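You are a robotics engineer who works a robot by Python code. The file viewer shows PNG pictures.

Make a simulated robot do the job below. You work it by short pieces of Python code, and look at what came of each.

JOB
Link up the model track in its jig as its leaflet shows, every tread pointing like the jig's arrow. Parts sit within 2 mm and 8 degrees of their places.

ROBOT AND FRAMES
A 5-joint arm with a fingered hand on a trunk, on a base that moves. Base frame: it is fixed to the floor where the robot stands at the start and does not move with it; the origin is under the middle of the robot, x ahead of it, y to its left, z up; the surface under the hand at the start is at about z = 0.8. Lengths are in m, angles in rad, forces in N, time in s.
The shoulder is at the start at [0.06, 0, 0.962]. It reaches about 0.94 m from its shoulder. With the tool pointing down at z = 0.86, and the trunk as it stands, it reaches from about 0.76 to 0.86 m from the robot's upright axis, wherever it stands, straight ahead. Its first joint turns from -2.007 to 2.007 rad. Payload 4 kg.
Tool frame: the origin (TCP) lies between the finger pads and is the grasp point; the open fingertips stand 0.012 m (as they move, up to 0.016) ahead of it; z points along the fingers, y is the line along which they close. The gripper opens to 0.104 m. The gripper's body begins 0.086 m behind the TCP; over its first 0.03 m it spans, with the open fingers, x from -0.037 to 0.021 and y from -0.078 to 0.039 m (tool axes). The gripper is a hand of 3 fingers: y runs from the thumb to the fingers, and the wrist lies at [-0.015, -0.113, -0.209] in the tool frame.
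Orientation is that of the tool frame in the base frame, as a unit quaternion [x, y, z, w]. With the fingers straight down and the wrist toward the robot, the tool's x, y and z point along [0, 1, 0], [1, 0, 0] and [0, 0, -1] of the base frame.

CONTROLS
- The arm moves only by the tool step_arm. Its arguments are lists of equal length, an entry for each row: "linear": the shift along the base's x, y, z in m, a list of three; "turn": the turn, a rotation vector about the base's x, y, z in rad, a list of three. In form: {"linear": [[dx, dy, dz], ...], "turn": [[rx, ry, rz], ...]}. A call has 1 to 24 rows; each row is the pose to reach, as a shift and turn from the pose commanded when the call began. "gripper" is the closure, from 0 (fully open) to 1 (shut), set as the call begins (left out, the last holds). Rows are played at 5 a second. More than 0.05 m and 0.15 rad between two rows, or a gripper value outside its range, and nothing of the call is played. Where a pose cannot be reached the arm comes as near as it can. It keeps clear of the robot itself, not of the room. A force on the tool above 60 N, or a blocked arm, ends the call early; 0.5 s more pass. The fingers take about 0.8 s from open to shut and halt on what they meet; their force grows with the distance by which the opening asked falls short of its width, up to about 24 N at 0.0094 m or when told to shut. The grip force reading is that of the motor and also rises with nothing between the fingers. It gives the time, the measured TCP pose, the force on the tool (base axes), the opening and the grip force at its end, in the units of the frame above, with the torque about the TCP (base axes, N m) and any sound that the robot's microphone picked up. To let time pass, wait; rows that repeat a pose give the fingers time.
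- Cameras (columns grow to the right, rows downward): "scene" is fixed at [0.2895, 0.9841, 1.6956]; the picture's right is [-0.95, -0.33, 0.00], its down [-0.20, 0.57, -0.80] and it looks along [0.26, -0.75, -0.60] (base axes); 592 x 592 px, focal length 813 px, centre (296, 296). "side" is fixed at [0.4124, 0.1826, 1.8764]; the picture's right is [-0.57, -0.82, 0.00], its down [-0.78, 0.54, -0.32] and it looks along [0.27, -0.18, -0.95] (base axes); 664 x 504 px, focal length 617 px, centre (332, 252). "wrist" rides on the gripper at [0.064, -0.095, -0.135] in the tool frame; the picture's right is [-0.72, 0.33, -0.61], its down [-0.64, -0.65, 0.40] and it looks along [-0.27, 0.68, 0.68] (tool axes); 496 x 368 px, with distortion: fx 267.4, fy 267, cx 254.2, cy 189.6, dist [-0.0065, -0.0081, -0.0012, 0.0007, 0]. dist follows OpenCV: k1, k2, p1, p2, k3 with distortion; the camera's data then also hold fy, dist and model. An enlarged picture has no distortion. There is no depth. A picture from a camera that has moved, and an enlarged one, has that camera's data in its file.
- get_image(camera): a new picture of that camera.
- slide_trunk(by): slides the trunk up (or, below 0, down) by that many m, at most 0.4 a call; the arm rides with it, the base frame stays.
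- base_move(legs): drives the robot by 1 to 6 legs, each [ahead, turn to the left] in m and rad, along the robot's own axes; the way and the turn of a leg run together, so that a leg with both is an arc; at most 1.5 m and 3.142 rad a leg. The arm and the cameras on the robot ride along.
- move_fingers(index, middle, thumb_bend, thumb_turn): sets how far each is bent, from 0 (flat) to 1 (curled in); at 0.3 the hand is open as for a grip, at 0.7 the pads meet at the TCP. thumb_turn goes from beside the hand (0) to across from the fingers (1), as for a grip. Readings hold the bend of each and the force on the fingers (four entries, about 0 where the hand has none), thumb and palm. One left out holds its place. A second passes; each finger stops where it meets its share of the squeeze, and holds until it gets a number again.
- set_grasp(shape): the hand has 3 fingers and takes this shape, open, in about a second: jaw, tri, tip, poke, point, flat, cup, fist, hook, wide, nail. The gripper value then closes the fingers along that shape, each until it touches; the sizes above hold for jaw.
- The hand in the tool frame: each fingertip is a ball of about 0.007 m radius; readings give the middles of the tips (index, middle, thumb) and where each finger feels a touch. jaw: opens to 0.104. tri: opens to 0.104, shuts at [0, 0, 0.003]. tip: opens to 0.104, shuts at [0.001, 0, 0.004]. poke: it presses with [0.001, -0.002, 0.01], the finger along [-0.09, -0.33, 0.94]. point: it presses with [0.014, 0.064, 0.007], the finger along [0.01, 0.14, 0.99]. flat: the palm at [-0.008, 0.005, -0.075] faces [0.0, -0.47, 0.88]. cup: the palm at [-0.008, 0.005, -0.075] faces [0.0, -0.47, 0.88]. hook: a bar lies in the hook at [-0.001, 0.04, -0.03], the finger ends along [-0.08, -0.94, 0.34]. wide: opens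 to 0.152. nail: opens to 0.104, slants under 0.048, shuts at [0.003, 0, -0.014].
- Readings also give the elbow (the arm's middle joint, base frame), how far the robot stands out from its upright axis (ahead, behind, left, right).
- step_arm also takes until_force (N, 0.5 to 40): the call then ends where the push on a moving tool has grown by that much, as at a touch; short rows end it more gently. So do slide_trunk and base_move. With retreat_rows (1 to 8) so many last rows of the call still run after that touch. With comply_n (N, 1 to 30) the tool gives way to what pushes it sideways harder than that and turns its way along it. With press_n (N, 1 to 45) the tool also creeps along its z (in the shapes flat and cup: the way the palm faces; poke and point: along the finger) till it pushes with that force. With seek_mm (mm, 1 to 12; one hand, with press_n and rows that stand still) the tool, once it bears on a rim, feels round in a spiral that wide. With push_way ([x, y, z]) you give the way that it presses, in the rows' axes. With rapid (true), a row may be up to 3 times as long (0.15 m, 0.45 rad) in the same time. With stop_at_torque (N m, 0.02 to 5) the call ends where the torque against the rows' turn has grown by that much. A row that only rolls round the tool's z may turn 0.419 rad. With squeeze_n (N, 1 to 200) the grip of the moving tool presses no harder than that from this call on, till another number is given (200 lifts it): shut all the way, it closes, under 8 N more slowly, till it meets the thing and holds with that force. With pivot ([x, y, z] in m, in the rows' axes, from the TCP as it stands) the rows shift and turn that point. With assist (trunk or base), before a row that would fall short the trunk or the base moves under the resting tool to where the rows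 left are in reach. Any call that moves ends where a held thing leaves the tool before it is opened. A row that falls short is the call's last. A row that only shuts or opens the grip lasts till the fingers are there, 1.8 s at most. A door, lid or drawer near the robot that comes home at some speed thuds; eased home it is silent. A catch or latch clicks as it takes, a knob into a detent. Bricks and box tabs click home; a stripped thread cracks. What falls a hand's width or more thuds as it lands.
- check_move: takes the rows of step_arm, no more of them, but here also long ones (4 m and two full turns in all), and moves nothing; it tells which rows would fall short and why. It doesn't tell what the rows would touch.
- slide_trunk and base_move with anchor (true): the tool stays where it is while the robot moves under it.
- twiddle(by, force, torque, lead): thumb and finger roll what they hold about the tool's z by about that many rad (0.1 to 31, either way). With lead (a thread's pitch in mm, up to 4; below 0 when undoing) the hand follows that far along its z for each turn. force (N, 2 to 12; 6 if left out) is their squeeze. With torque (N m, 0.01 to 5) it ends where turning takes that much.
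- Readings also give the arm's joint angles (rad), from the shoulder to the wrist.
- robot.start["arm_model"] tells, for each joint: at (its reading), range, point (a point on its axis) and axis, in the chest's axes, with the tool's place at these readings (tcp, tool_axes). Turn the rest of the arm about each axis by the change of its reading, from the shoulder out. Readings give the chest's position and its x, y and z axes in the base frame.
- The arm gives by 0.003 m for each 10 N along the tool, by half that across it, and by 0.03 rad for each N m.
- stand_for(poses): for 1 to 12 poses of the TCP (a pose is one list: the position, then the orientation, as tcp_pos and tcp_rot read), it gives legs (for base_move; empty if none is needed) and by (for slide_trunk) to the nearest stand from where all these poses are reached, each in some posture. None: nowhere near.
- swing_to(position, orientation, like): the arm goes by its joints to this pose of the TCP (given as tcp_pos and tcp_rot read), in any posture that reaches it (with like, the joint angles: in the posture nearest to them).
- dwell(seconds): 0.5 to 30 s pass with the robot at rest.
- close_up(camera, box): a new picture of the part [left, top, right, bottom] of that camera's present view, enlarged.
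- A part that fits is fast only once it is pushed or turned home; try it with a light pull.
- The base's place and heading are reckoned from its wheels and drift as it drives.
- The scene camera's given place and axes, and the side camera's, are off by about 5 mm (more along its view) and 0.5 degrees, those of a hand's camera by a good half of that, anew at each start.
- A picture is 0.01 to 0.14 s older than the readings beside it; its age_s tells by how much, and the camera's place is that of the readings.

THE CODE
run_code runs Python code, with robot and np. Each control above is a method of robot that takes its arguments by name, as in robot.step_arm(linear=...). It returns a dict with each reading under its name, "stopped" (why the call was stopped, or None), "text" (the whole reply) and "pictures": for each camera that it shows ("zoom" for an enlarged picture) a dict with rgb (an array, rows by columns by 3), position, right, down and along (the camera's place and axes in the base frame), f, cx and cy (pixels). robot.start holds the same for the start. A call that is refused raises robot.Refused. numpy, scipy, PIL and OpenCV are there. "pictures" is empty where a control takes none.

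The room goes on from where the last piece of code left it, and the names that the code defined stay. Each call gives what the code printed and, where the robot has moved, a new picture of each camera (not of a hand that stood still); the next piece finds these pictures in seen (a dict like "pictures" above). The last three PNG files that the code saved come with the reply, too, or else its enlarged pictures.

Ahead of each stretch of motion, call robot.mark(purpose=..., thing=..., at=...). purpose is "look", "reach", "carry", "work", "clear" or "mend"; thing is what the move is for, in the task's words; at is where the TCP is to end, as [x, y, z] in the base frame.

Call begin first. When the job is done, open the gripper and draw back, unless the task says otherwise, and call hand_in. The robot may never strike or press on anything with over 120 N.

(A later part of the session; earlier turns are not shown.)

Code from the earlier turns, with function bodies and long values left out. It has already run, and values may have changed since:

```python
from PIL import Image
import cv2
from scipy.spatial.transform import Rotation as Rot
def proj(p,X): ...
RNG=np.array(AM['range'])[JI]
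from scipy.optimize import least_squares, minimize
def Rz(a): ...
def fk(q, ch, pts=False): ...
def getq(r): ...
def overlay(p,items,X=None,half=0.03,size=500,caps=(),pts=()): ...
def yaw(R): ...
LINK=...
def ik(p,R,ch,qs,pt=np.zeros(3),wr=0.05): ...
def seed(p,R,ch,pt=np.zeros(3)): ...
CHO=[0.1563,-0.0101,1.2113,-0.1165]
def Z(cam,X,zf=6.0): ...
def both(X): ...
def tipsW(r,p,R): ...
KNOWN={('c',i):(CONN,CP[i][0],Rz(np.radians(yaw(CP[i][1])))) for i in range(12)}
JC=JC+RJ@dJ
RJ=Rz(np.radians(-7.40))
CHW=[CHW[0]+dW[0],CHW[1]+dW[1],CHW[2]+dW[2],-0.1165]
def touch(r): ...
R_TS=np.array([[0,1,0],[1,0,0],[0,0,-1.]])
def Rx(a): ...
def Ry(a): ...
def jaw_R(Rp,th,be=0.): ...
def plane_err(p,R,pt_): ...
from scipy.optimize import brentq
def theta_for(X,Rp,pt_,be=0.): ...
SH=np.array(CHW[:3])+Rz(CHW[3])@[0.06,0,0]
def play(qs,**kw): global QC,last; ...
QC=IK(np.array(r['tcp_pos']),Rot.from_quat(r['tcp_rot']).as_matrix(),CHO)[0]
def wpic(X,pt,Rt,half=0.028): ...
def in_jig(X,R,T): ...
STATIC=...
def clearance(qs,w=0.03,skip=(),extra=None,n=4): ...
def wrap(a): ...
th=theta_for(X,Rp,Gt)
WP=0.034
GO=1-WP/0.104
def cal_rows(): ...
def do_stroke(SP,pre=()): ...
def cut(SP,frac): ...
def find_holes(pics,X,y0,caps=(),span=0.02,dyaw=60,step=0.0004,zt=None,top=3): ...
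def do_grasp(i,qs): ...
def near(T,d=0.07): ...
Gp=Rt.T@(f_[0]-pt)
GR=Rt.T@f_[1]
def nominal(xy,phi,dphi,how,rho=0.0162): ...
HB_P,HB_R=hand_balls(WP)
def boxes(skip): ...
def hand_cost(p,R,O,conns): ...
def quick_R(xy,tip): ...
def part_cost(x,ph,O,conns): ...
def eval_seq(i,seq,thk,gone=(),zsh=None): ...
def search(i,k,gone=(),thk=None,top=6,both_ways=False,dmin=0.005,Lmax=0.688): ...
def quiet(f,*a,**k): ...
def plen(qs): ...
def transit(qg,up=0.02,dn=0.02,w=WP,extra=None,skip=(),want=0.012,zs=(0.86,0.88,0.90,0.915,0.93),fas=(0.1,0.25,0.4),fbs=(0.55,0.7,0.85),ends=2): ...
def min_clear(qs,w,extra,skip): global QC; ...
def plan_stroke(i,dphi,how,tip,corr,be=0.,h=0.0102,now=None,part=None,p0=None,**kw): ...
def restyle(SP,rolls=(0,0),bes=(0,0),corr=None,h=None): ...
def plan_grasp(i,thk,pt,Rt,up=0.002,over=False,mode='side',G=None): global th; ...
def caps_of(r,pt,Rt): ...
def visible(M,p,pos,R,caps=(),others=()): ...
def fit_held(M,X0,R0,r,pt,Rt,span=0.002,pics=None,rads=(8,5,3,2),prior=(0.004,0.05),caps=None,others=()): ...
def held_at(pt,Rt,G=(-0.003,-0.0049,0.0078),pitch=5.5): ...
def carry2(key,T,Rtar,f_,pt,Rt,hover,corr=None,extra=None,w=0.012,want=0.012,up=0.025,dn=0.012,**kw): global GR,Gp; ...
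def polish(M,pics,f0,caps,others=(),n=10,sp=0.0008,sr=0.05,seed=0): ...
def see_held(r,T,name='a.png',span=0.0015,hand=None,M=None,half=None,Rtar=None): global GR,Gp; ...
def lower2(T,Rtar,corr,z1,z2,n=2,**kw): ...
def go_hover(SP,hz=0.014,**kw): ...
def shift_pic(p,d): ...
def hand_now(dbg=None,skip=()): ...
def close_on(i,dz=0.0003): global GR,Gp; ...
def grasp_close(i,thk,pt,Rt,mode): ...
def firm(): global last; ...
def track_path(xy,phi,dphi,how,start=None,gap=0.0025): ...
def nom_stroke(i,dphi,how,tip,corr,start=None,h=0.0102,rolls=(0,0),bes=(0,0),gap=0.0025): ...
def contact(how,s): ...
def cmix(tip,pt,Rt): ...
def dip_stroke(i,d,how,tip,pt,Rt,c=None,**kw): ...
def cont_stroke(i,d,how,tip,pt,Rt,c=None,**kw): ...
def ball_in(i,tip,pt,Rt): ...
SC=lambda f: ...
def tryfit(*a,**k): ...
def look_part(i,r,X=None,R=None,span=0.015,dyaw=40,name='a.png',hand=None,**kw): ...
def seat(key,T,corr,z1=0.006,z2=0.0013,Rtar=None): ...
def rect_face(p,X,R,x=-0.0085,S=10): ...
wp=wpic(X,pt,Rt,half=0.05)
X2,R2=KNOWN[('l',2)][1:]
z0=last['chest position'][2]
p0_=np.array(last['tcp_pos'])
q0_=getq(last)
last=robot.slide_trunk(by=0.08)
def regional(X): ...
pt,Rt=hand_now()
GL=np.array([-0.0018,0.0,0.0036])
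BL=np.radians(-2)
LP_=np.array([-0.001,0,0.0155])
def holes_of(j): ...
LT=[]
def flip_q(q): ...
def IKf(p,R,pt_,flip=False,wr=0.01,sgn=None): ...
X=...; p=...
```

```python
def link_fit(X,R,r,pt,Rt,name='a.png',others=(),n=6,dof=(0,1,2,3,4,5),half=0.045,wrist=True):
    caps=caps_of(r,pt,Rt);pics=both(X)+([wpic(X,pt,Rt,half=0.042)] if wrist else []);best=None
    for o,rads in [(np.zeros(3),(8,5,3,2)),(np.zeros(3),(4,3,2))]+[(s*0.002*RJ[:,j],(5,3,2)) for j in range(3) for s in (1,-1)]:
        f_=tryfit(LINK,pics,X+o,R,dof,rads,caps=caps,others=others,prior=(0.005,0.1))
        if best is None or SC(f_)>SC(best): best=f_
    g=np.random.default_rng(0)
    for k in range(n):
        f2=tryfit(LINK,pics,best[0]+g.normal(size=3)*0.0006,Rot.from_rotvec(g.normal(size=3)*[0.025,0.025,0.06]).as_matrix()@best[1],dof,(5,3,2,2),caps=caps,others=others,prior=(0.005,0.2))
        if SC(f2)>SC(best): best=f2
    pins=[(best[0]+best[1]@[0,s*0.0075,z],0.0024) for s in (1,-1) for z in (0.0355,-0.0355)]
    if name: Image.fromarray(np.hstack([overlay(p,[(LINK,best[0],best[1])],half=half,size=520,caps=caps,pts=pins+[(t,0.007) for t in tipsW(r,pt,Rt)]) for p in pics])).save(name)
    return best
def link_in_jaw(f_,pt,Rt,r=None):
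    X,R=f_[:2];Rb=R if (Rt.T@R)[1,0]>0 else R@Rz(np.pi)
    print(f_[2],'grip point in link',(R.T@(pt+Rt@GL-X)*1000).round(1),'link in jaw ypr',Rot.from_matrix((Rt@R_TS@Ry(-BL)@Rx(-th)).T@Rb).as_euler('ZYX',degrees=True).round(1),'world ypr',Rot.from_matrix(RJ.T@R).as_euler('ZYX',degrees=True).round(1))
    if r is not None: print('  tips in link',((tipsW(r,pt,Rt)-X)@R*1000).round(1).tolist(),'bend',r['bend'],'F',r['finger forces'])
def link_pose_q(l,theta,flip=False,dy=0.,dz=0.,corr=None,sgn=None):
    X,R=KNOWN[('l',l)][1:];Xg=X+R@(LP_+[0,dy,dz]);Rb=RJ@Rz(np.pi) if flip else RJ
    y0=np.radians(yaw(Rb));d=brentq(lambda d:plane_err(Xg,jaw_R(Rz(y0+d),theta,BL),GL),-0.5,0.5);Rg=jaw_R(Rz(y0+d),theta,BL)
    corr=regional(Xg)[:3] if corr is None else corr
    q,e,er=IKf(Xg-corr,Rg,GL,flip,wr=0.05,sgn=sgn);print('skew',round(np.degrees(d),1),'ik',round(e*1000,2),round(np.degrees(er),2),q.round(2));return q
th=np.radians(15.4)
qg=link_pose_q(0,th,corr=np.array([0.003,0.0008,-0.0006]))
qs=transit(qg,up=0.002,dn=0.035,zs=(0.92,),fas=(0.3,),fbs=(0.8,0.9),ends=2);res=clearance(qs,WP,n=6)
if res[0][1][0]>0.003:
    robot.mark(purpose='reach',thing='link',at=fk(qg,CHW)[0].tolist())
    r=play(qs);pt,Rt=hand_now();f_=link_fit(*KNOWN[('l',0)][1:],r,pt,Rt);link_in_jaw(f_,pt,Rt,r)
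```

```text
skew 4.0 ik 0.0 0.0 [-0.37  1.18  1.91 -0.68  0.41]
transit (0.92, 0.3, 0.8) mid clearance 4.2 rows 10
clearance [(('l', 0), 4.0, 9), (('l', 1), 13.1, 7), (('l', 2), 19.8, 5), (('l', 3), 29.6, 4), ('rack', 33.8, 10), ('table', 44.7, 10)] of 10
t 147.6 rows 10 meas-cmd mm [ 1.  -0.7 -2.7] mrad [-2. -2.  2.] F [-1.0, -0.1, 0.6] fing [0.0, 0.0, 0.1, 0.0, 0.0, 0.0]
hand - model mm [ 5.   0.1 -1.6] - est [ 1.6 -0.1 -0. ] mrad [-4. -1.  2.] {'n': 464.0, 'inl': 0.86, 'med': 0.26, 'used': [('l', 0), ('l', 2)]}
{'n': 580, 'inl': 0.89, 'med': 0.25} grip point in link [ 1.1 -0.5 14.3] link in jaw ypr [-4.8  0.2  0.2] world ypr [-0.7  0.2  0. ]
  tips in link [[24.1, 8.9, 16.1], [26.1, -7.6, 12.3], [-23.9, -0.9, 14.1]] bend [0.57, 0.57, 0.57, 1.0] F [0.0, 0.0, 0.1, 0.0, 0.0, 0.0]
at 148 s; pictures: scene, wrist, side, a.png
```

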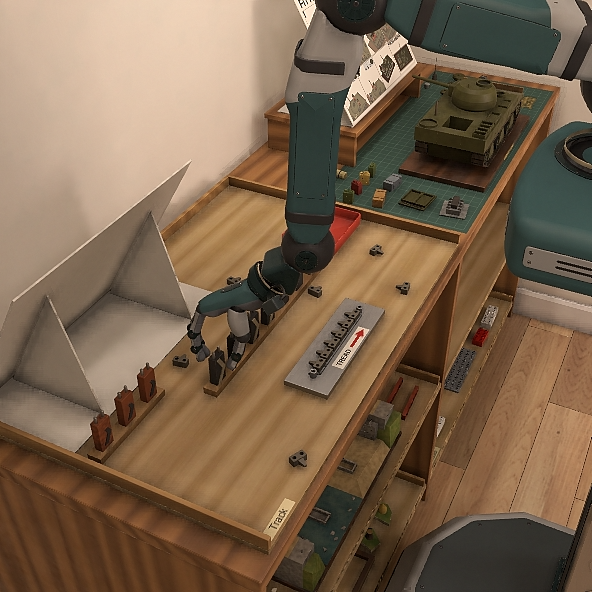

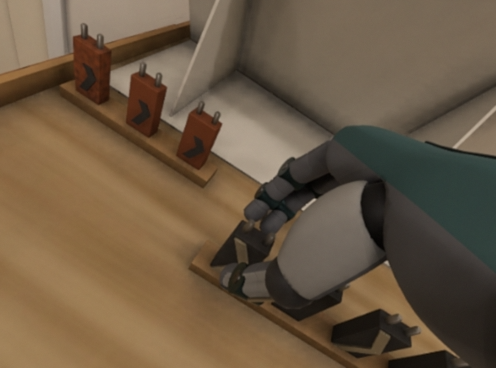

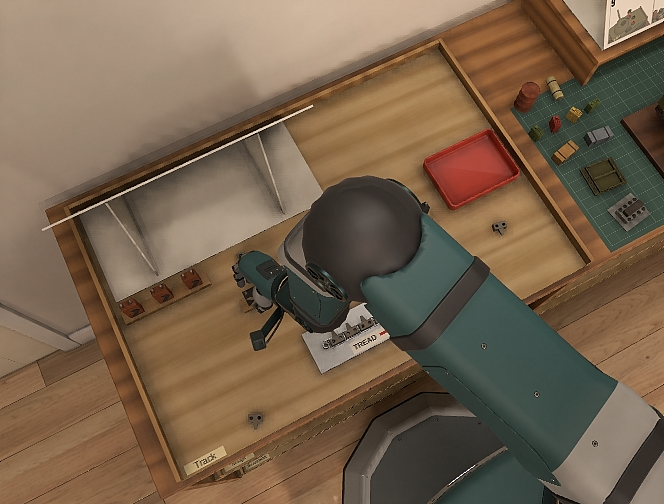

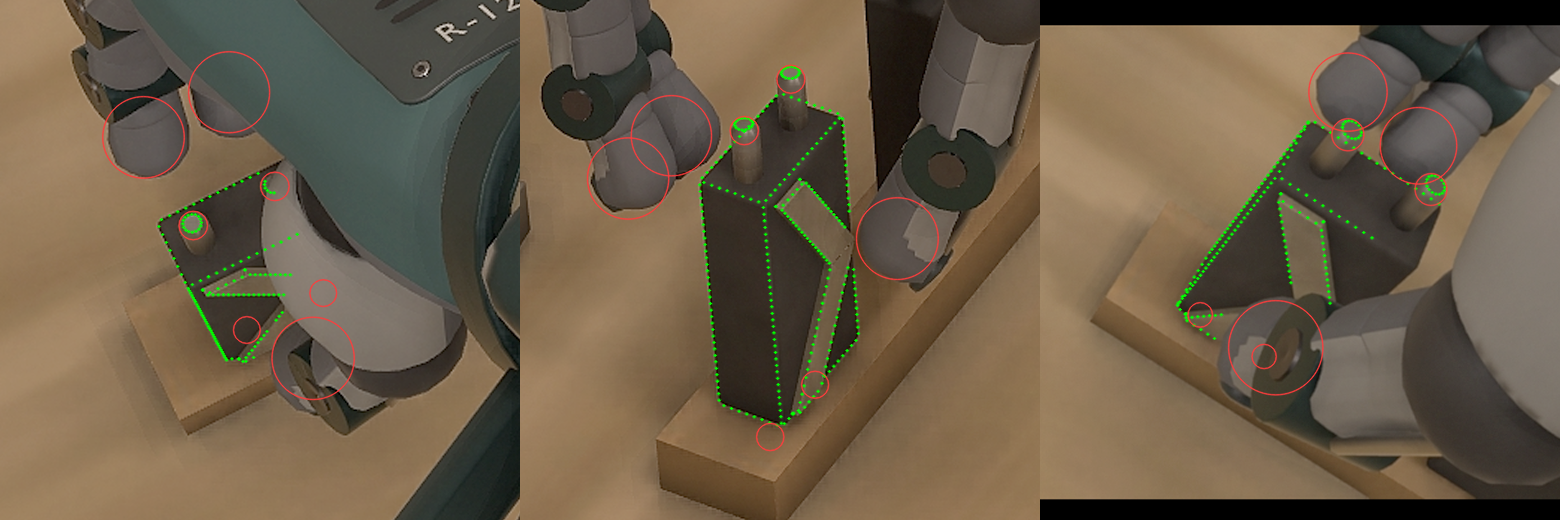

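```python
def shift_q(d):
    p,R=fk(QC,CHW);q,e,er=ik(p+R@GL+d,R,CHW,QC,GL,0.01);return q
def close_link(l,f_,pt,Rt,want=LP_,gain=0.85):
    X,R=KNOWN[('l',l)][1:];d=(f_[0]+R@want-(pt+Rt@GL))*gain;q=shift_q(d)
    r=play([q,q.copy()],gripper=1.0,squeeze_n=10);touch(r);print(r['grip_width'],r['grasp_force']);r=firm()
    pt,Rt=hand_now(skip=[('l',l)]);f_=link_fit(X,R,r,pt,Rt,name='b.png');link_in_jaw(f_,pt,Rt,r);return r,pt,Rt,f_
r,pt,Rt,f_=close_link(0,f_,pt,Rt)
```

```text
t 148.5 rows 2 meas-cmd mm [ 0.9 -0.1 -1. ] mrad [-1. -2.  3.] F [1.0, -1.2, -0.4] fing [0.2, 0.0, 0.1, 0.0, 0.3, 0.1]
0.0147 0.0
grip 9.6 [4.0, 1.6, 0.0, 0.1, 5.5, 0.0] [[0.006, 0.0077, 0.0048], [-0.0106, 0.007, 0.0038], [0.0, -0.0093, 0.0035]]
hand - model mm [ 5.   0.  -1.3] - est [ 0.2 -0.4 -0.4] mrad [-4. -2.  3.] {'n': 338.0, 'inl': 0.92, 'med': 0.24, 'used': [('l', 2)]}
{'n': 472, 'inl': 0.82, 'med': 0.34} grip point in link [ 2.  -0.2 15.1] link in jaw ypr [-4.2 -2.5  0.1] world ypr [ 0.1 -2.6 -0.1]
  tips in link [[13.5, 8.4, 16.6], [14.9, -7.7, 11.4], [-11.6, 0.4, 17.3]] bend [0.66, 0.66, 0.65, 1.0] F [4.0, 1.6, 0.0, 0.1, 5.5, 0.0]
at 149 s; pictures: scene, wrist, side, b.png
```

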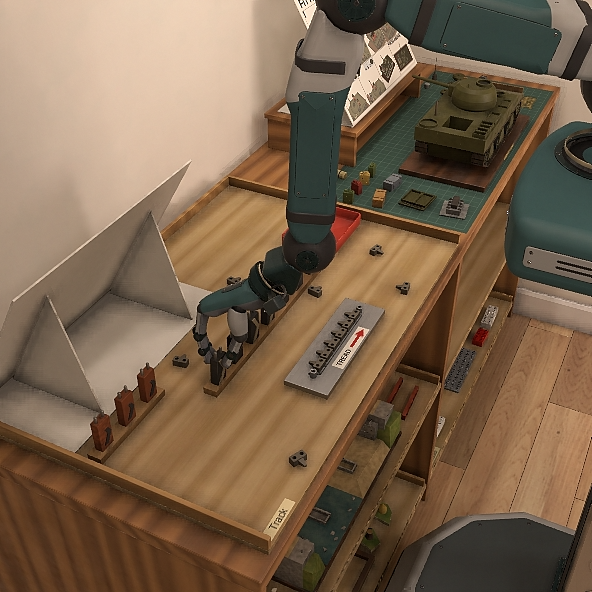

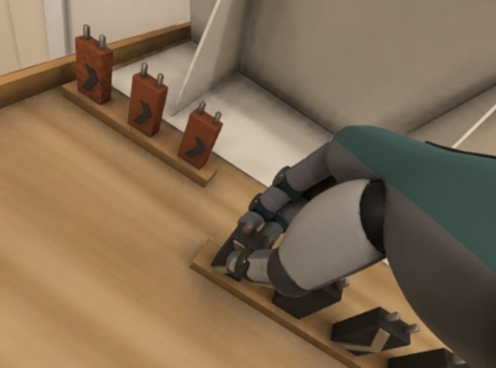

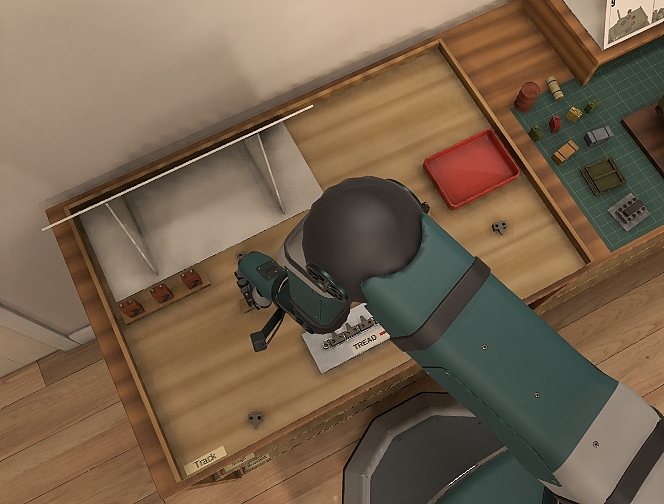

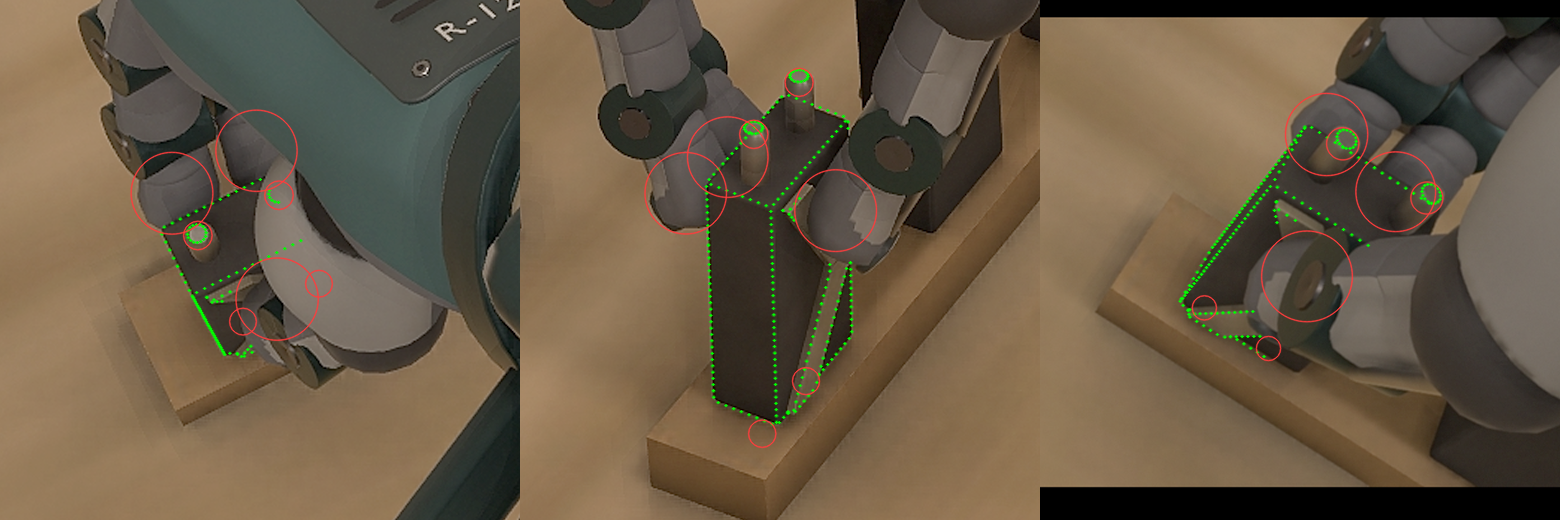

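```python
def link_balls(Gp,GR):
    return [(Gp+GR@[-0.001,s*0.0065,z],0.0075) for s in (1,-1) for z in (-0.0185,-0.006,0.006,0.0185)]+[(Gp+GR@[0,s*0.0075,z],0.0026) for s in (1,-1) for z in (-0.0344,0.0344)]
PIN=np.array([0,0,-0.037])
def link_q(T,Rtar,corr,q0=None,wy=1.0,wt=1.0,flip=False):
    # bring the pin tips to their place; what 5 joints cannot do is shared between yaw (wy) and tilt (wt)
    tip=Gp+GR@PIN;goal=T+Rtar@PIN-corr
    if q0 is None: q0=IKf(goal,Rtar@GR.T,tip)[0]
    def f(q):
        p,R=fk(q,CHW);return np.r_[p+R@tip-goal,0.01*Rot.from_matrix(R@GR@Rtar.T).as_rotvec()*[wt,wt,wy]]
    lo=RNG[:,0]+0.006;hi=RNG[:,1]-0.006;so=least_squares(f,np.clip(q0,lo+1e-4,hi-1e-4),bounds=(lo,hi),xtol=1e-11,ftol=1e-13,gtol=1e-13);assert np.linalg.norm(so.fun[:3])<2e-4
    return so.x
def link_ypr(q): return Rot.from_matrix(RJ.T@fk(q,CHW)[1]@GR).as_euler('ZYX',degrees=True).round(1)
def see_link(r,j,name='a.png'):
    global Gp,GR
    pt,Rt=hand_now();f_=link_fit(pt+Rt@Gp,Rt@GR,r,pt,Rt,name=name,others=near(LT[j],0.07));link_in_jaw(f_,pt,Rt,r);Gp=Rt.T@(f_[0]-pt);GR=Rt.T@f_[1]
    H=holes_of(j);P_=np.array([f_[0]+f_[1]@[0,s*0.0075,-0.037] for s in (1,-1)]);D=(P_-H)@RJ*1000;print('  pin tips from holes (x,y,z mm)',D.round(1).tolist());return pt,Rt,f_,D
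def carry_link(l,j,f_,pt,Rt,corr,hover=0.016,dy=0.,**kw):
    global Gp,GR
    Gp=Rt.T@(f_[0]-pt);GR=Rt.T@f_[1];KNOWN.pop(('l',l),None)
    qh=link_q(LT[j]+RJ@[0,dy,hover],RJ,corr);print('link ypr at place',link_ypr(qh),qh.round(2));ex=link_balls(Gp,GR)
    qs=transit(qh,up=0.027,dn=0.008,w=0.015,extra=ex,ends=3,want=0.008,**dict(dict(zs=(0.905,),fas=(0.15,0.3),fbs=(0.7,0.85)),**kw));res=clearance(qs,0.015,extra=ex,skip=['rack','table'],n=6);return qs,res
Xl=KNOWN[('l',0)]
qs,res=carry_link(0,0,f_,pt,Rt,np.array([0.004,0.0008,-0.001]))
print([(fk(q,CHW)[0]*1000).round(1).tolist() for q in [QC]+qs])
```

```text
link ypr at place [-1.6 -0.8 -2.4] [-0.31  1.09  2.37 -1.01  0.37]
transit (0.905, 0.3, 0.7) mid clearance 14.9 rows 8
clearance [(('p', 0), 6.3, 8), ('table', 10.5, 1), (('l', 1), 12.0, 3), ('jig', 17.7, 8), (('p', 1), 20.4, 8), (('p', 2), 47.5, 8)] of 8
[[705.5, 141.8, 873.4], [705.5, 141.8, 888.2], [688.3, 132.7, 902.7], [652.7, 115.1, 906.1], [618.4, 99.4, 907.0], [594.8, 89.5, 907.5], [579.6, 83.4, 907.9], [570.1, 79.7, 906.8], [569.6, 79.5, 900.1]]
at 149 s; pictures: none, as the robot has not moved
```

```python
def lift_first(qs,d=np.array([0.0008,0,0])):
    z0=fk(QC,CHW)[0][2];pre=[shift_q(d+[0,0,0.007]),shift_q(d+[0,0,0.018])]
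    return pre+[q for k,q in enumerate(qs) if k>0 or fk(q,CHW)[0][2]>z0+0.022]
qs=lift_first(qs)
robot.mark(purpose='carry',thing='link',at=(fk(qs[-1],CHW)[0]-[0,0,0.016]).tolist())
r=play(qs);touch(r);print(r['grip_width'],r['grasp_force'])
pt,Rt,f_,D=see_link(r,0)
```

```text
t 151.3 rows 9 meas-cmd mm [ 0.3  0.  -0.6] mrad [ 1. -1.  2.] F [-0.1, -0.3, 0.3] fing [5.9, 2.9, 0.1, 0.1, 8.8, 0.1]
touch [[0.0078, 0.0071, 0.0042], [-0.0105, 0.0073, 0.0038], [0.0005, -0.008, 0.0025]]
0.0113 10.4
hand - model mm [ 3.5  0.6 -1.2] - est [ 0.3  0.2 -0.9] mrad [-4.  1. -0.] {'n': 1330.0, 'inl': 0.89, 'med': 0.22, 'used': [('j', 0.1), ('p', 4), ('l', 1), ('j', 0.05), ('c', 0)]}
{'n': 523, 'inl': 0.82, 'med': 0.3} grip point in link [ 1.2 -0.3 14.8] link in jaw ypr [-2.1 -2.5  0.4] world ypr [ 0.4 -0.7 -2.3]
  tips in link [[13.2, 8.4, 17.5], [13.9, -8.2, 11.1], [-12.3, 0.8, 17.0]] bend [0.67, 0.66, 0.66, 1.0] F [5.9, 2.9, 0.1, 0.1, 8.8, 0.1]
  pin tips from holes (x,y,z mm) [[0.0, 0.0, 4.9], [0.4, -0.2, 5.4]]
at 151 s; pictures: scene, wrist, side, a.png
```

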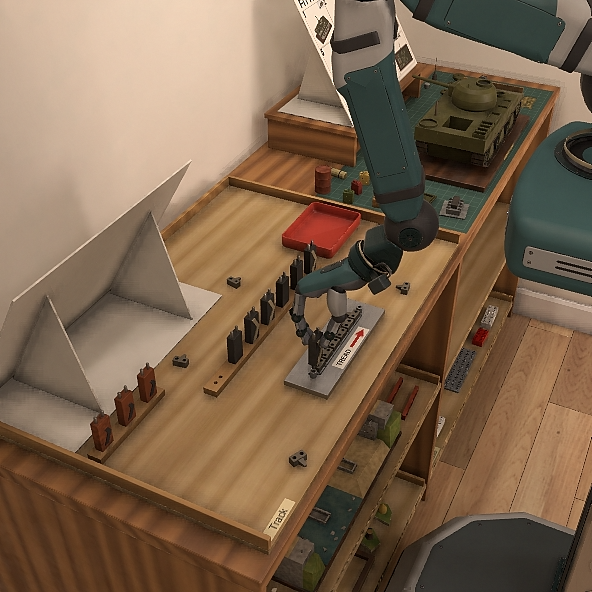

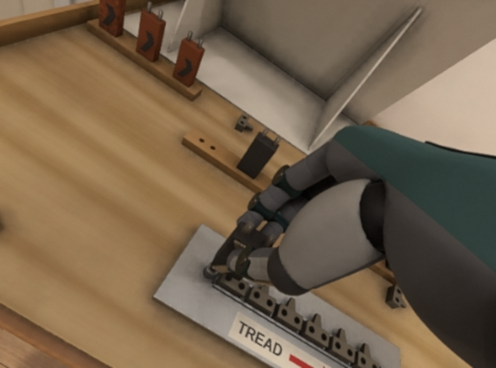

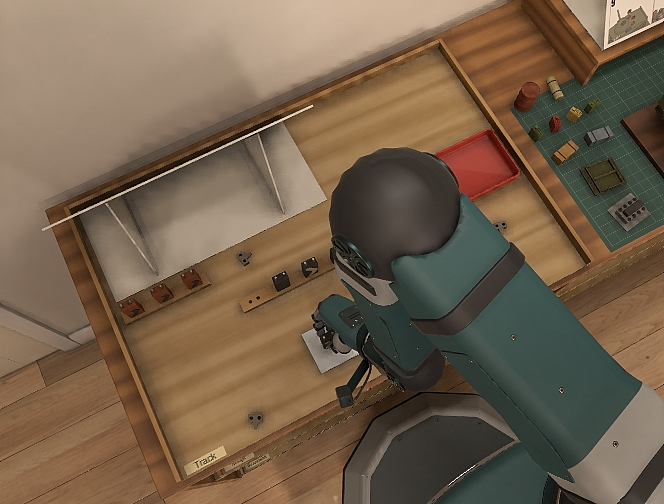

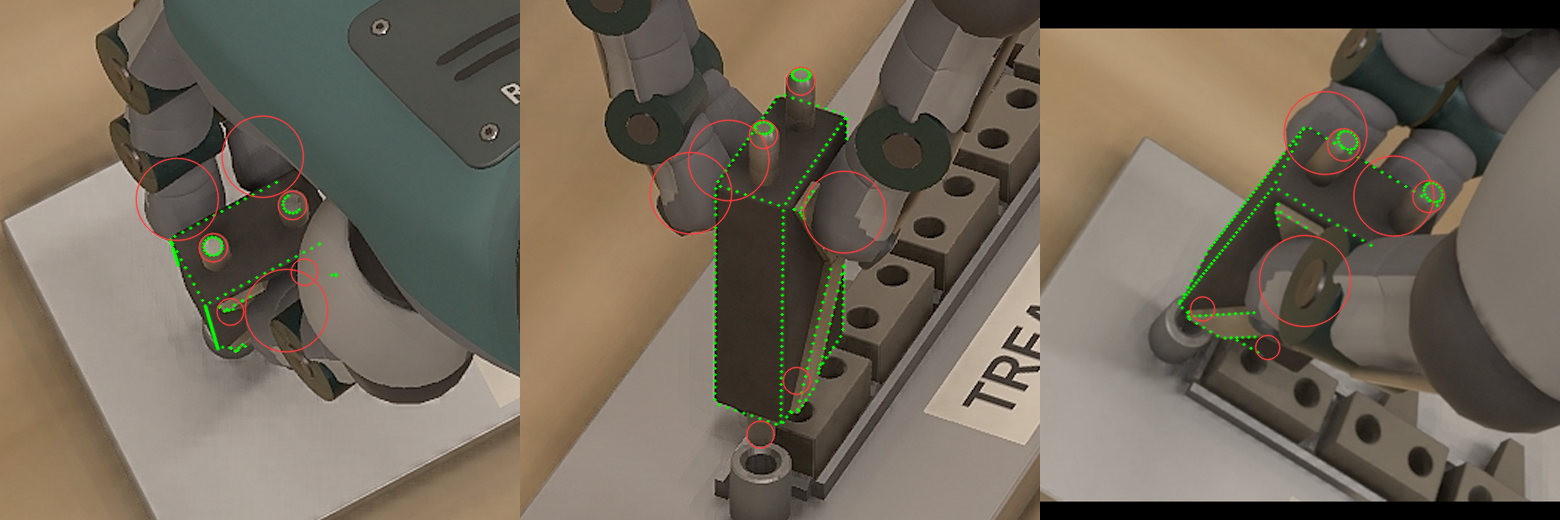

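```python
def insert_link(j,corr,zs=(0.0125,0.008,0.004,0.0008),guard=7,**kw):
    qs=[link_q(LT[j]+[0,0,z],RJ,corr,q0=QC,**kw) for z in zs];print('ypr',link_ypr(qs[-1]))
    robot.mark(purpose='carry',thing='link',at=fk(qs[-1],CHW)[0].tolist())
    r=play(qs,until_force=guard);touch(r);return r
r=insert_link(0,np.array([0.0038,0.0006,-0.001]))
pt,Rt,f_,D=see_link(r,0)
```

```text
ypr [-0.9 -0.4 -1.3]
t 152.4 rows 4 meas-cmd mm [ 0.8 -2.  -0.5] mrad [-4.  1.  1.] F [-0.9, 0.7, -0.3] fing [6.0, 2.8, 0.1, 0.1, 9.2, 0.0]
touch [[0.0072, 0.0074, 0.0041], [-0.0113, 0.0071, 0.0041], [0.0003, -0.0083, 0.0032]]
hand - model mm [ 4.8 -0.1 -0.8] - est [ 0.5  0.7 -0.1] mrad [-6.  3. -1.] {'n': 1705.0, 'inl': 0.86, 'med': 0.23, 'used': [('j', 0.1), ('p', 4), ('l', 1), ('j', 0.05), ('p', 3)]}
{'n': 554, 'inl': 0.82, 'med': 0.39} grip point in link [ 1.3 -0.3 14.8] link in jaw ypr [-2.  -1.8  1. ] world ypr [-0.8  0.4 -1. ]
  tips in link [[13.3, 8.4, 17.5], [15.1, -8.6, 12.3], [-12.3, 0.9, 16.8]] bend [0.67, 0.66, 0.66, 1.0] F [6.0, 2.8, 0.1, 0.1, 9.2, 0.0]
  pin tips from holes (x,y,z mm) [[0.3, -0.2, -10.1], [0.3, -0.5, -9.9]]
at 152 s; pictures: scene, wrist, side, a.png
```

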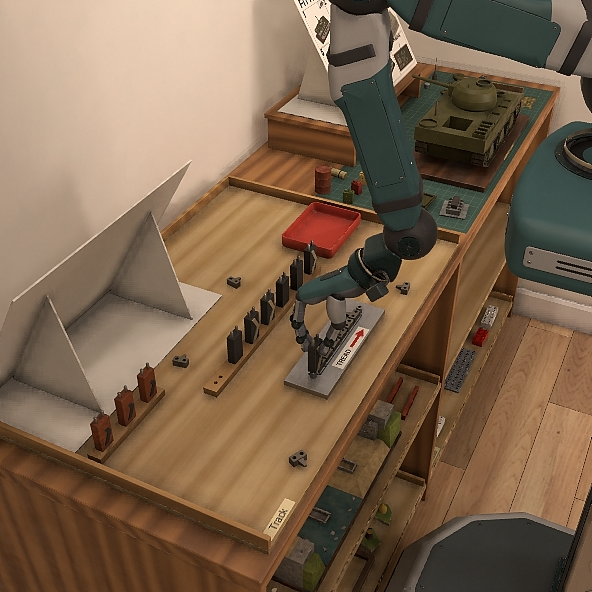

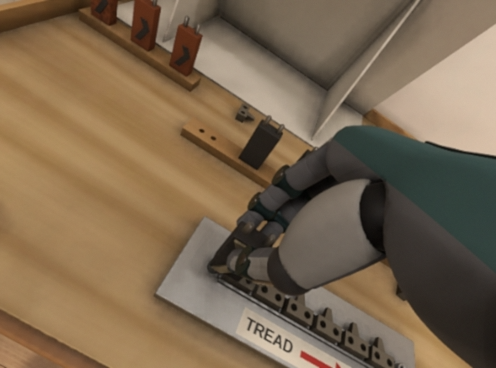

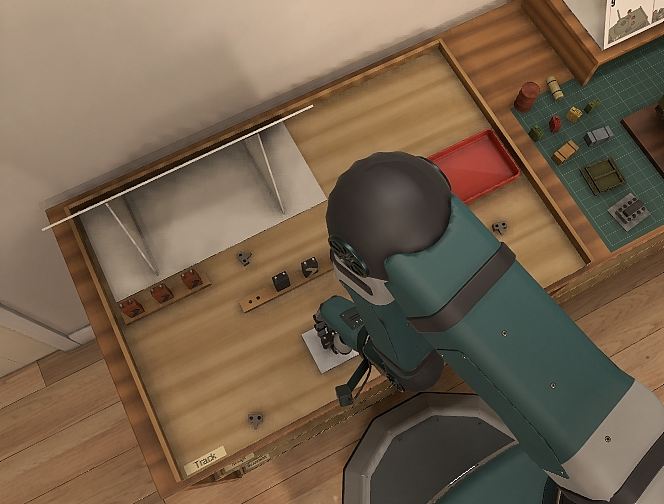

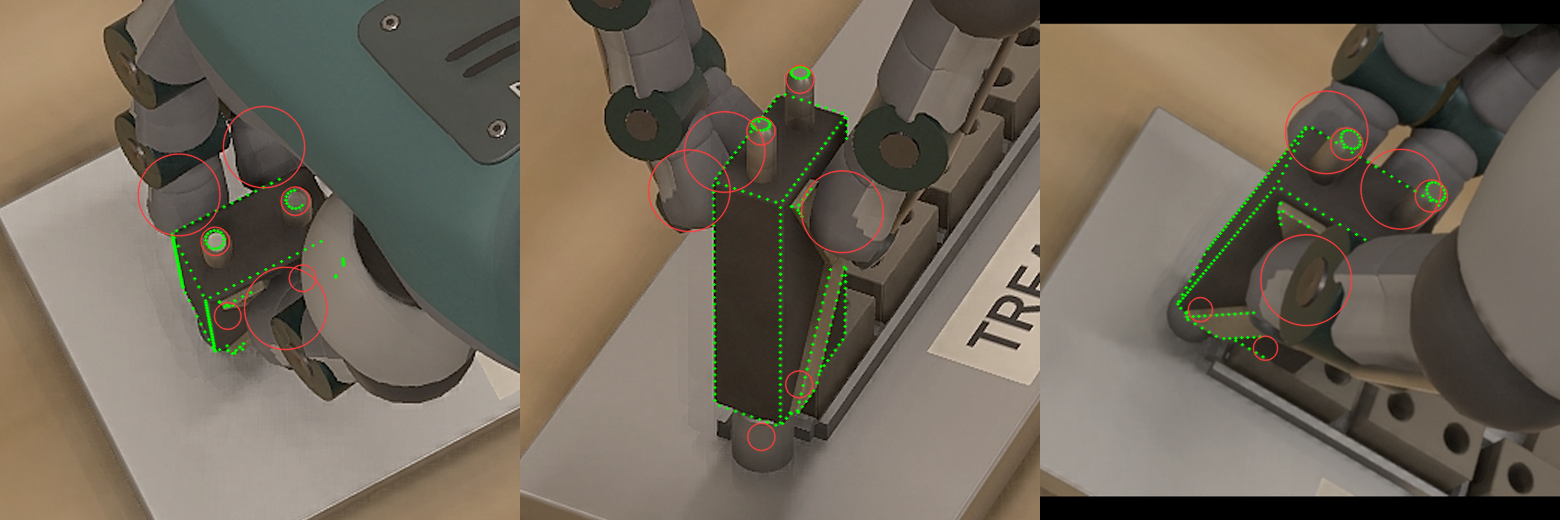

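```python
def release_link(j):
    robot.mark(purpose='clear',thing='link',at=(np.array(last['tcp_pos'])+[0,0,0.04]).tolist())
    r=play([QC.copy()],gripper=GO);touch(r);pt,Rt=hand_now()
    f_=link_fit(LT[j],RJ,r,pt,Rt,others=near(LT[j],0.07));print(f_[2],end=' ');in_jig(f_[0],f_[1],JC+RJ@[0,0.084-0.028*j,0.026]);KNOWN[('L',j)]=(LINK,f_[0],f_[1]);return r,pt,Rt
r,pt,Rt=release_link(0)
```

```text
t 153.6 rows 1 meas-cmd mm [ 0.8 -2.2 -0.3] mrad [-3. -1.  2.] F [0.3, 0.2, -0.1] fing [0.1, 0.1, 0.0, 0.0, 0.0, 0.0]
hand - model mm [ 4.9 -0.3 -0.7] - est [ 0.1  0.4 -0.3] mrad [-6.  2. -1.] {'n': 1733.0, 'inl': 0.86, 'med': 0.24, 'used': [('j', 0.1), ('p', 4), ('l', 1), ('j', 0.05), ('p', 3)]}
{'n': 679, 'inl': 0.84, 'med': 0.32} off target (jig axes) mm [0.33 0.07 0.32] ypr [-0.3  0.1 -0. ]
at 154 s; pictures: scene, wrist, side, a.png
```

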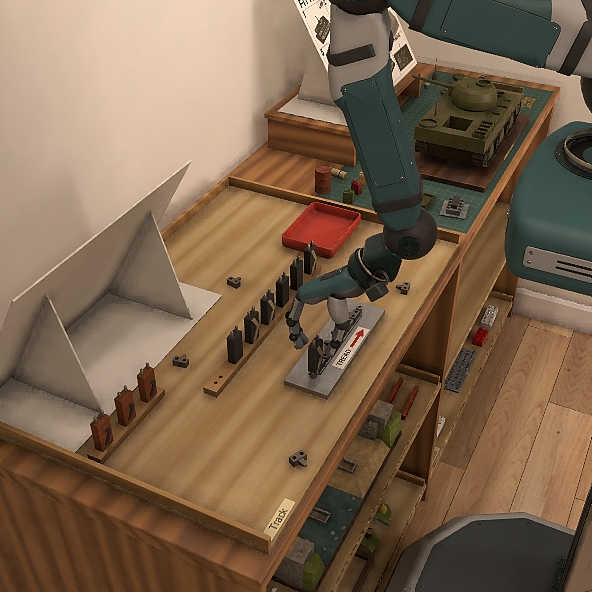

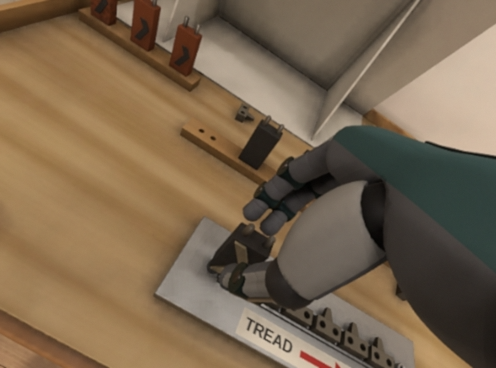

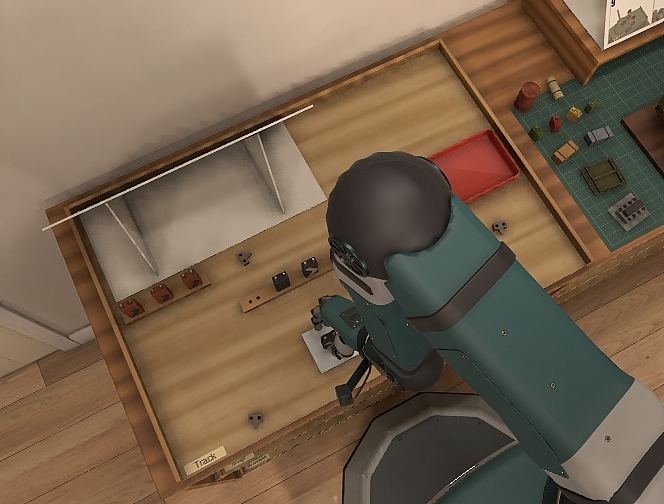

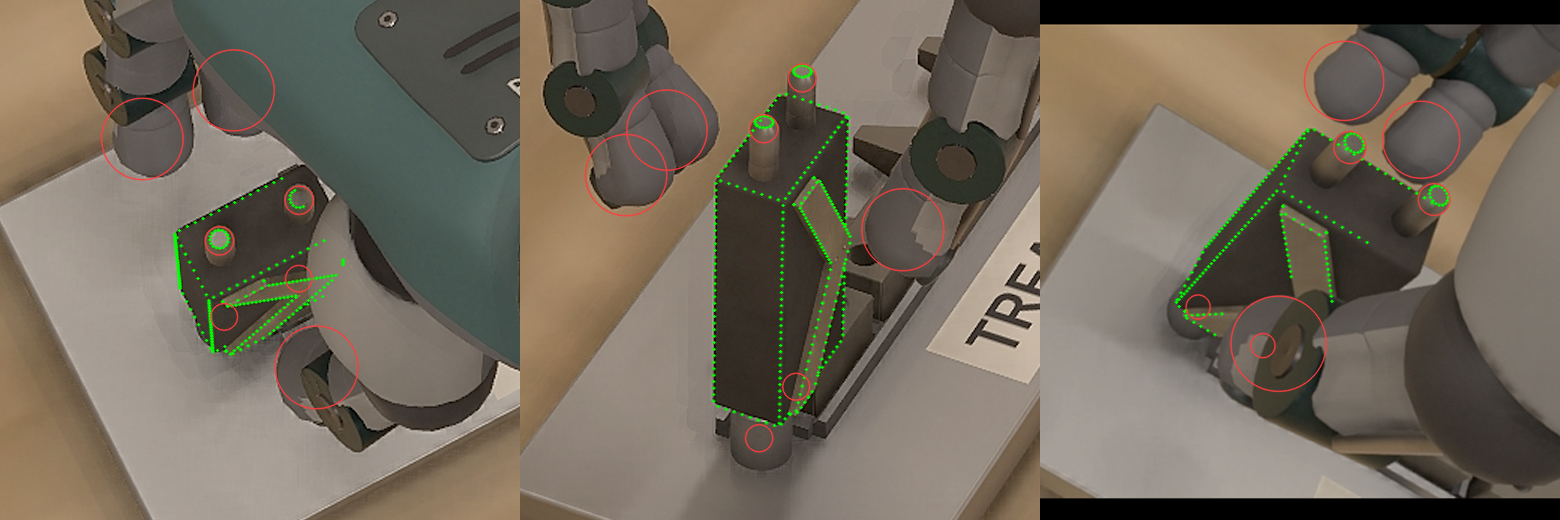

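```python
LP_=np.array([0.001,0,0.0155])
def reach_link(l,theta,corr,flip=False,dy=0.,dz=0.,up=0.033,sgn=None,path=None,**kw):
    global th
    th=np.radians(theta);qg=link_pose_q(l,th,flip,dy,dz,corr=corr,sgn=sgn)
    qs=path(qg) if path else transit(qg,up=up,dn=0.035,ends=3,want=0.008,**dict(dict(zs=(0.92,),fas=(0.15,0.3),fbs=(0.75,0.9)),**kw));res=clearance(qs,WP,n=6)
    assert res[0][1][0]>0.002
    robot.mark(purpose='reach',thing='link',at=fk(qg,CHW)[0].tolist())
    r=play(qs);pt,Rt=hand_now();f_=link_fit(*KNOWN[('l',l)][1:],r,pt,Rt,n=2);link_in_jaw(f_,pt,Rt,r);return r,pt,Rt,f_
r,pt,Rt,f_=reach_link(2,10.4,np.array([0.004,0.0003,-0.0012]))
g=f_[1].T@(pt+Rt@GL-f_[0])
if f_[2]['inl']>0.7 and np.linalg.norm(g-LP_)<0.0035: r,pt,Rt,f_=close_link(2,f_,pt,Rt,want=LP_)
```

```text
skew -2.0 ik 0.0 0.01 [-0.17  1.16  2.01 -0.73  0.28]
transit (0.92, 0.3, 0.9) mid clearance 10.8 rows 8
clearance [(('L', 0), 3.1, 2), (('l', 2), 5.2, 6), (('l', 3), 24.2, 8), (('l', 1), 31.0, 7), ('rack', 35.2, 8), (('p', 0), 40.5, 1)] of 8
t 155.7 rows 8 meas-cmd mm [ 1.2  0.  -0.8] mrad [-1. -3.  1.] F [-0.3, 0.7, 0.3] fing [0.1, 0.1, 0.0, 0.0, 0.0, 0.0]
hand - model mm [ 4.1 -0.5 -1.1] - est [-0.1 -1.1 -0.7] mrad [-3. -3. -1.] {'n': 1253.0, 'inl': 0.88, 'med': 0.27, 'used': [('l', 1), ('l', 5), ('l', 2), ('c', 5), ('l', 4)]}
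{'n': 615, 'inl': 0.88, 'med': 0.25} grip point in link [ 1.2 -0.8 15.7] link in jaw ypr [1.3 0.3 0.2] world ypr [-0.8  0.1 -0. ]
  tips in link [[25.0, 7.9, 17.8], [25.5, -10.4, 14.8], [-23.8, 1.6, 16.2]] bend [0.57, 0.57, 0.57, 1.0] F [0.1, 0.1, 0.0, 0.0, 0.0, 0.0]
t 156.5 rows 2 meas-cmd mm [ 1.8 -0.9 -0.4] mrad [-2. -3.  1.] F [0.0, 0.0, 0.7] fing [0.4, 0.4, 0.1, 0.1, 0.8, 0.1]
touch [[0.006, 0.0079, 0.0044], [-0.0115, 0.0082, 0.0042], [-0.0003, -0.0083, 0.004]]
0.0131 0.0
grip 10.1 [5.4, 2.5, 0.1, 0.0, 7.9, 0.0] [[0.0062, 0.008, 0.0041], [-0.0114, 0.0072, 0.0044], [-0.0002, -0.0081, 0.0031]]
hand - model mm [ 3.8 -0.3 -1.3] - est [-0.6  0.4 -0.5] mrad [-3. -3. -1.] {'n': 994.0, 'inl': 0.9, 'med': 0.29, 'used': [('l', 1), ('l', 5), ('c', 5), ('l', 4)]}
{'n': 542, 'inl': 0.84, 'med': 0.27} grip point in link [ 1.   0.  15.1] link in jaw ypr [1.1 0.8 0.9] world ypr [-1.   0.6  0.7]
  tips in link [[13.4, 6.9, 17.3], [15.1, -9.0, 14.6], [-11.7, 1.9, 15.4]] bend [0.66, 0.65, 0.65, 1.0] F [5.4, 2.5, 0.1, 0.0, 7.9, 0.0]
at 157 s; pictures: scene, wrist, side, a.png, b.png
```

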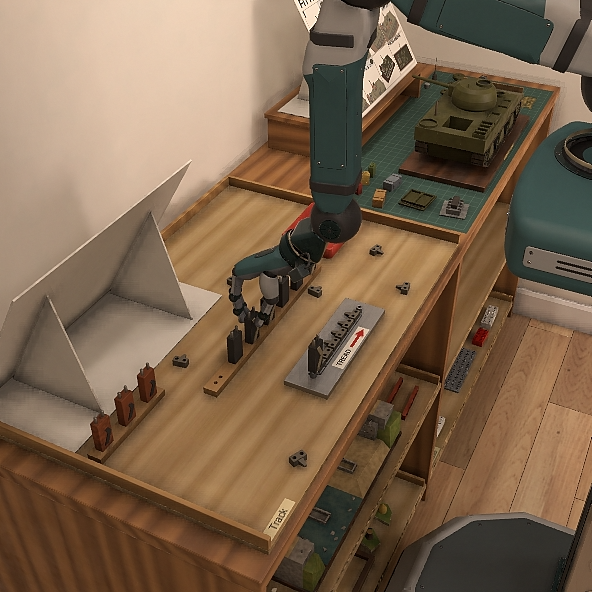

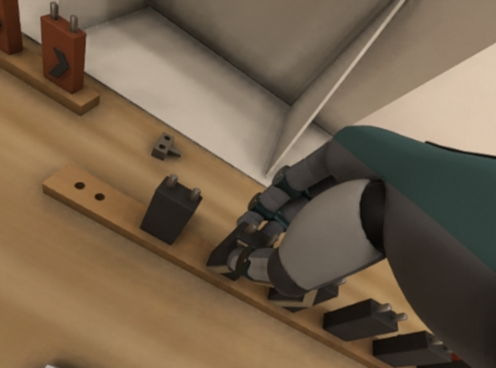

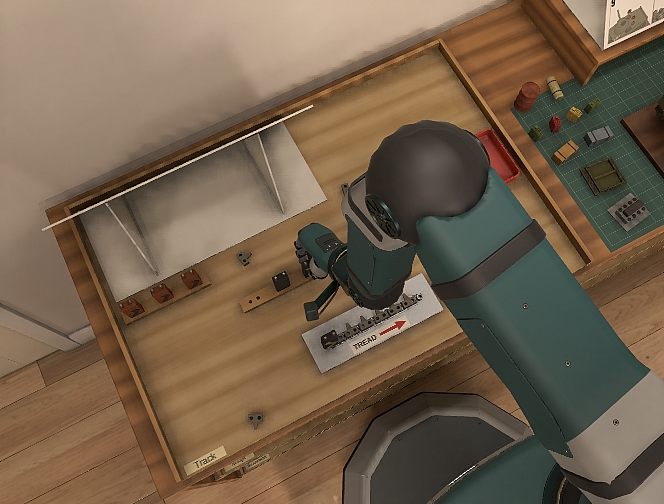

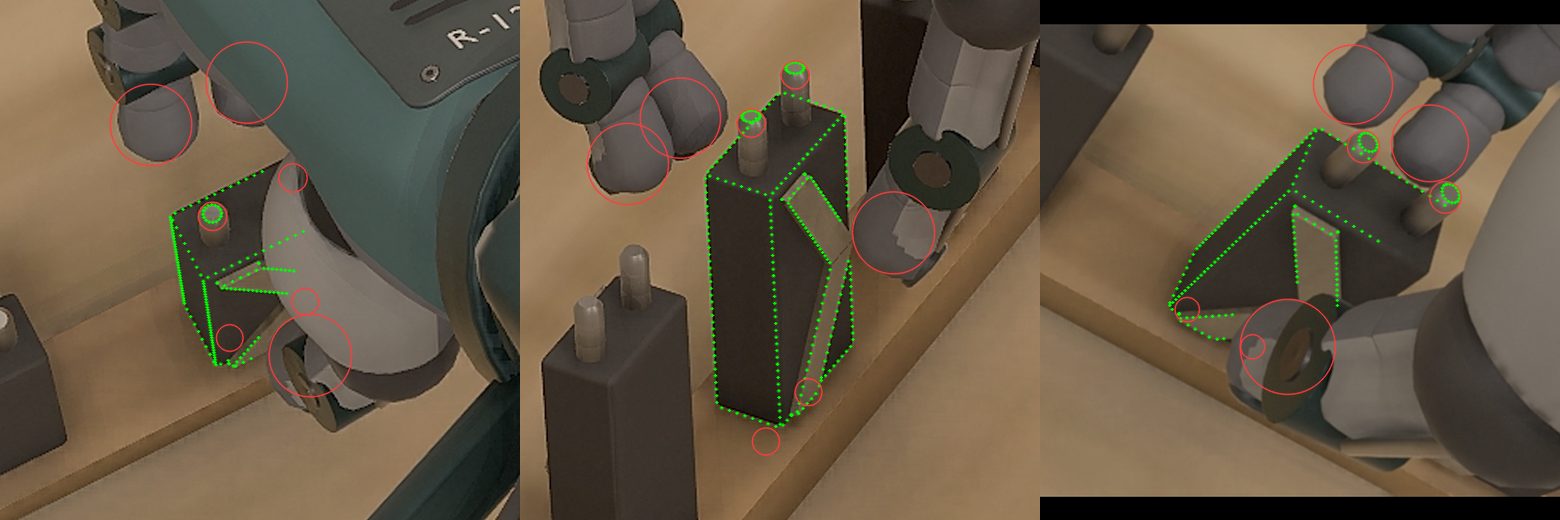

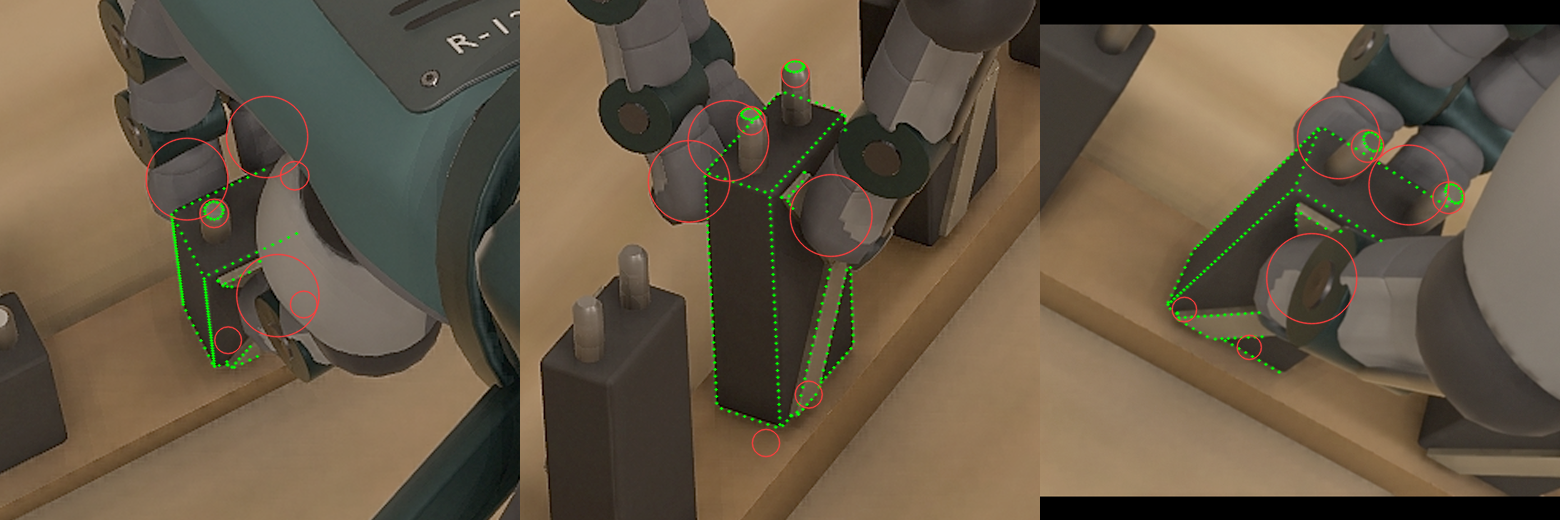

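```python
qs,res=carry_link(2,1,f_,pt,Rt,np.array([0.0038,0.0005,-0.001]),dy=-0.003)
if res[0][1][0]>0.0025:
    qs=lift_first(qs,np.zeros(3));robot.mark(purpose='carry',thing='link',at=(fk(qs[-1],CHW)[0]-[0,0,0.016]).tolist())
    r=play(qs);touch(r);pt,Rt,f_,D=see_link(r,1)
```

```text
link ypr at place [1.2 0.4 1.7] [-0.23  1.12  2.4  -1.09  0.3 ]
transit (0.905, 0.3, 0.7) mid clearance 9.4 rows 7
clearance [(('L', 0), 4.4, 5), (('p', 1), 5.8, 7), (('p', 0), 6.3, 7), ('table', 10.8, 1), (('p', 2), 17.7, 7), ('jig', 17.8, 7)] of 7
t 159.0 rows 8 meas-cmd mm [-0.4 -0.5  0.6] mrad [ 2.  2. -3.] F [0.5, 0.7, -0.7] fing [6.3, 3.1, 0.1, 0.0, 9.4, 0.0]
touch [[0.0065, 0.0075, 0.0033], [-0.011, 0.0078, 0.0022], [-0.0008, -0.008, 0.0027]]
hand - model mm [3.2 0.9 0.2] - est [ 0.2  0.  -0.3] mrad [-1.  5. -3.] {'n': 1911.0, 'inl': 0.84, 'med': 0.35, 'used': [('L', 0), ('p', 5), ('l', 1), ('j', 0.05), ('j', 0.1)]}
{'n': 522, 'inl': 0.84, 'med': 0.3} grip point in link [ 0.7  0.4 15. ] link in jaw ypr [0.  1.7 0.4] world ypr [0.  1.7 1.2]
  tips in link [[13.0, 7.5, 17.4], [13.6, -9.1, 14.0], [-11.7, 2.5, 16.3]] bend [0.66, 0.66, 0.65, 1.0] F [6.3, 3.1, 0.1, 0.0, 9.4, 0.0]
  pin tips from holes (x,y,z mm) [[-1.3, -3.5, 6.5], [-1.7, -3.5, 6.2]]
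at 159 s; pictures: scene, wrist, side, a.png
```

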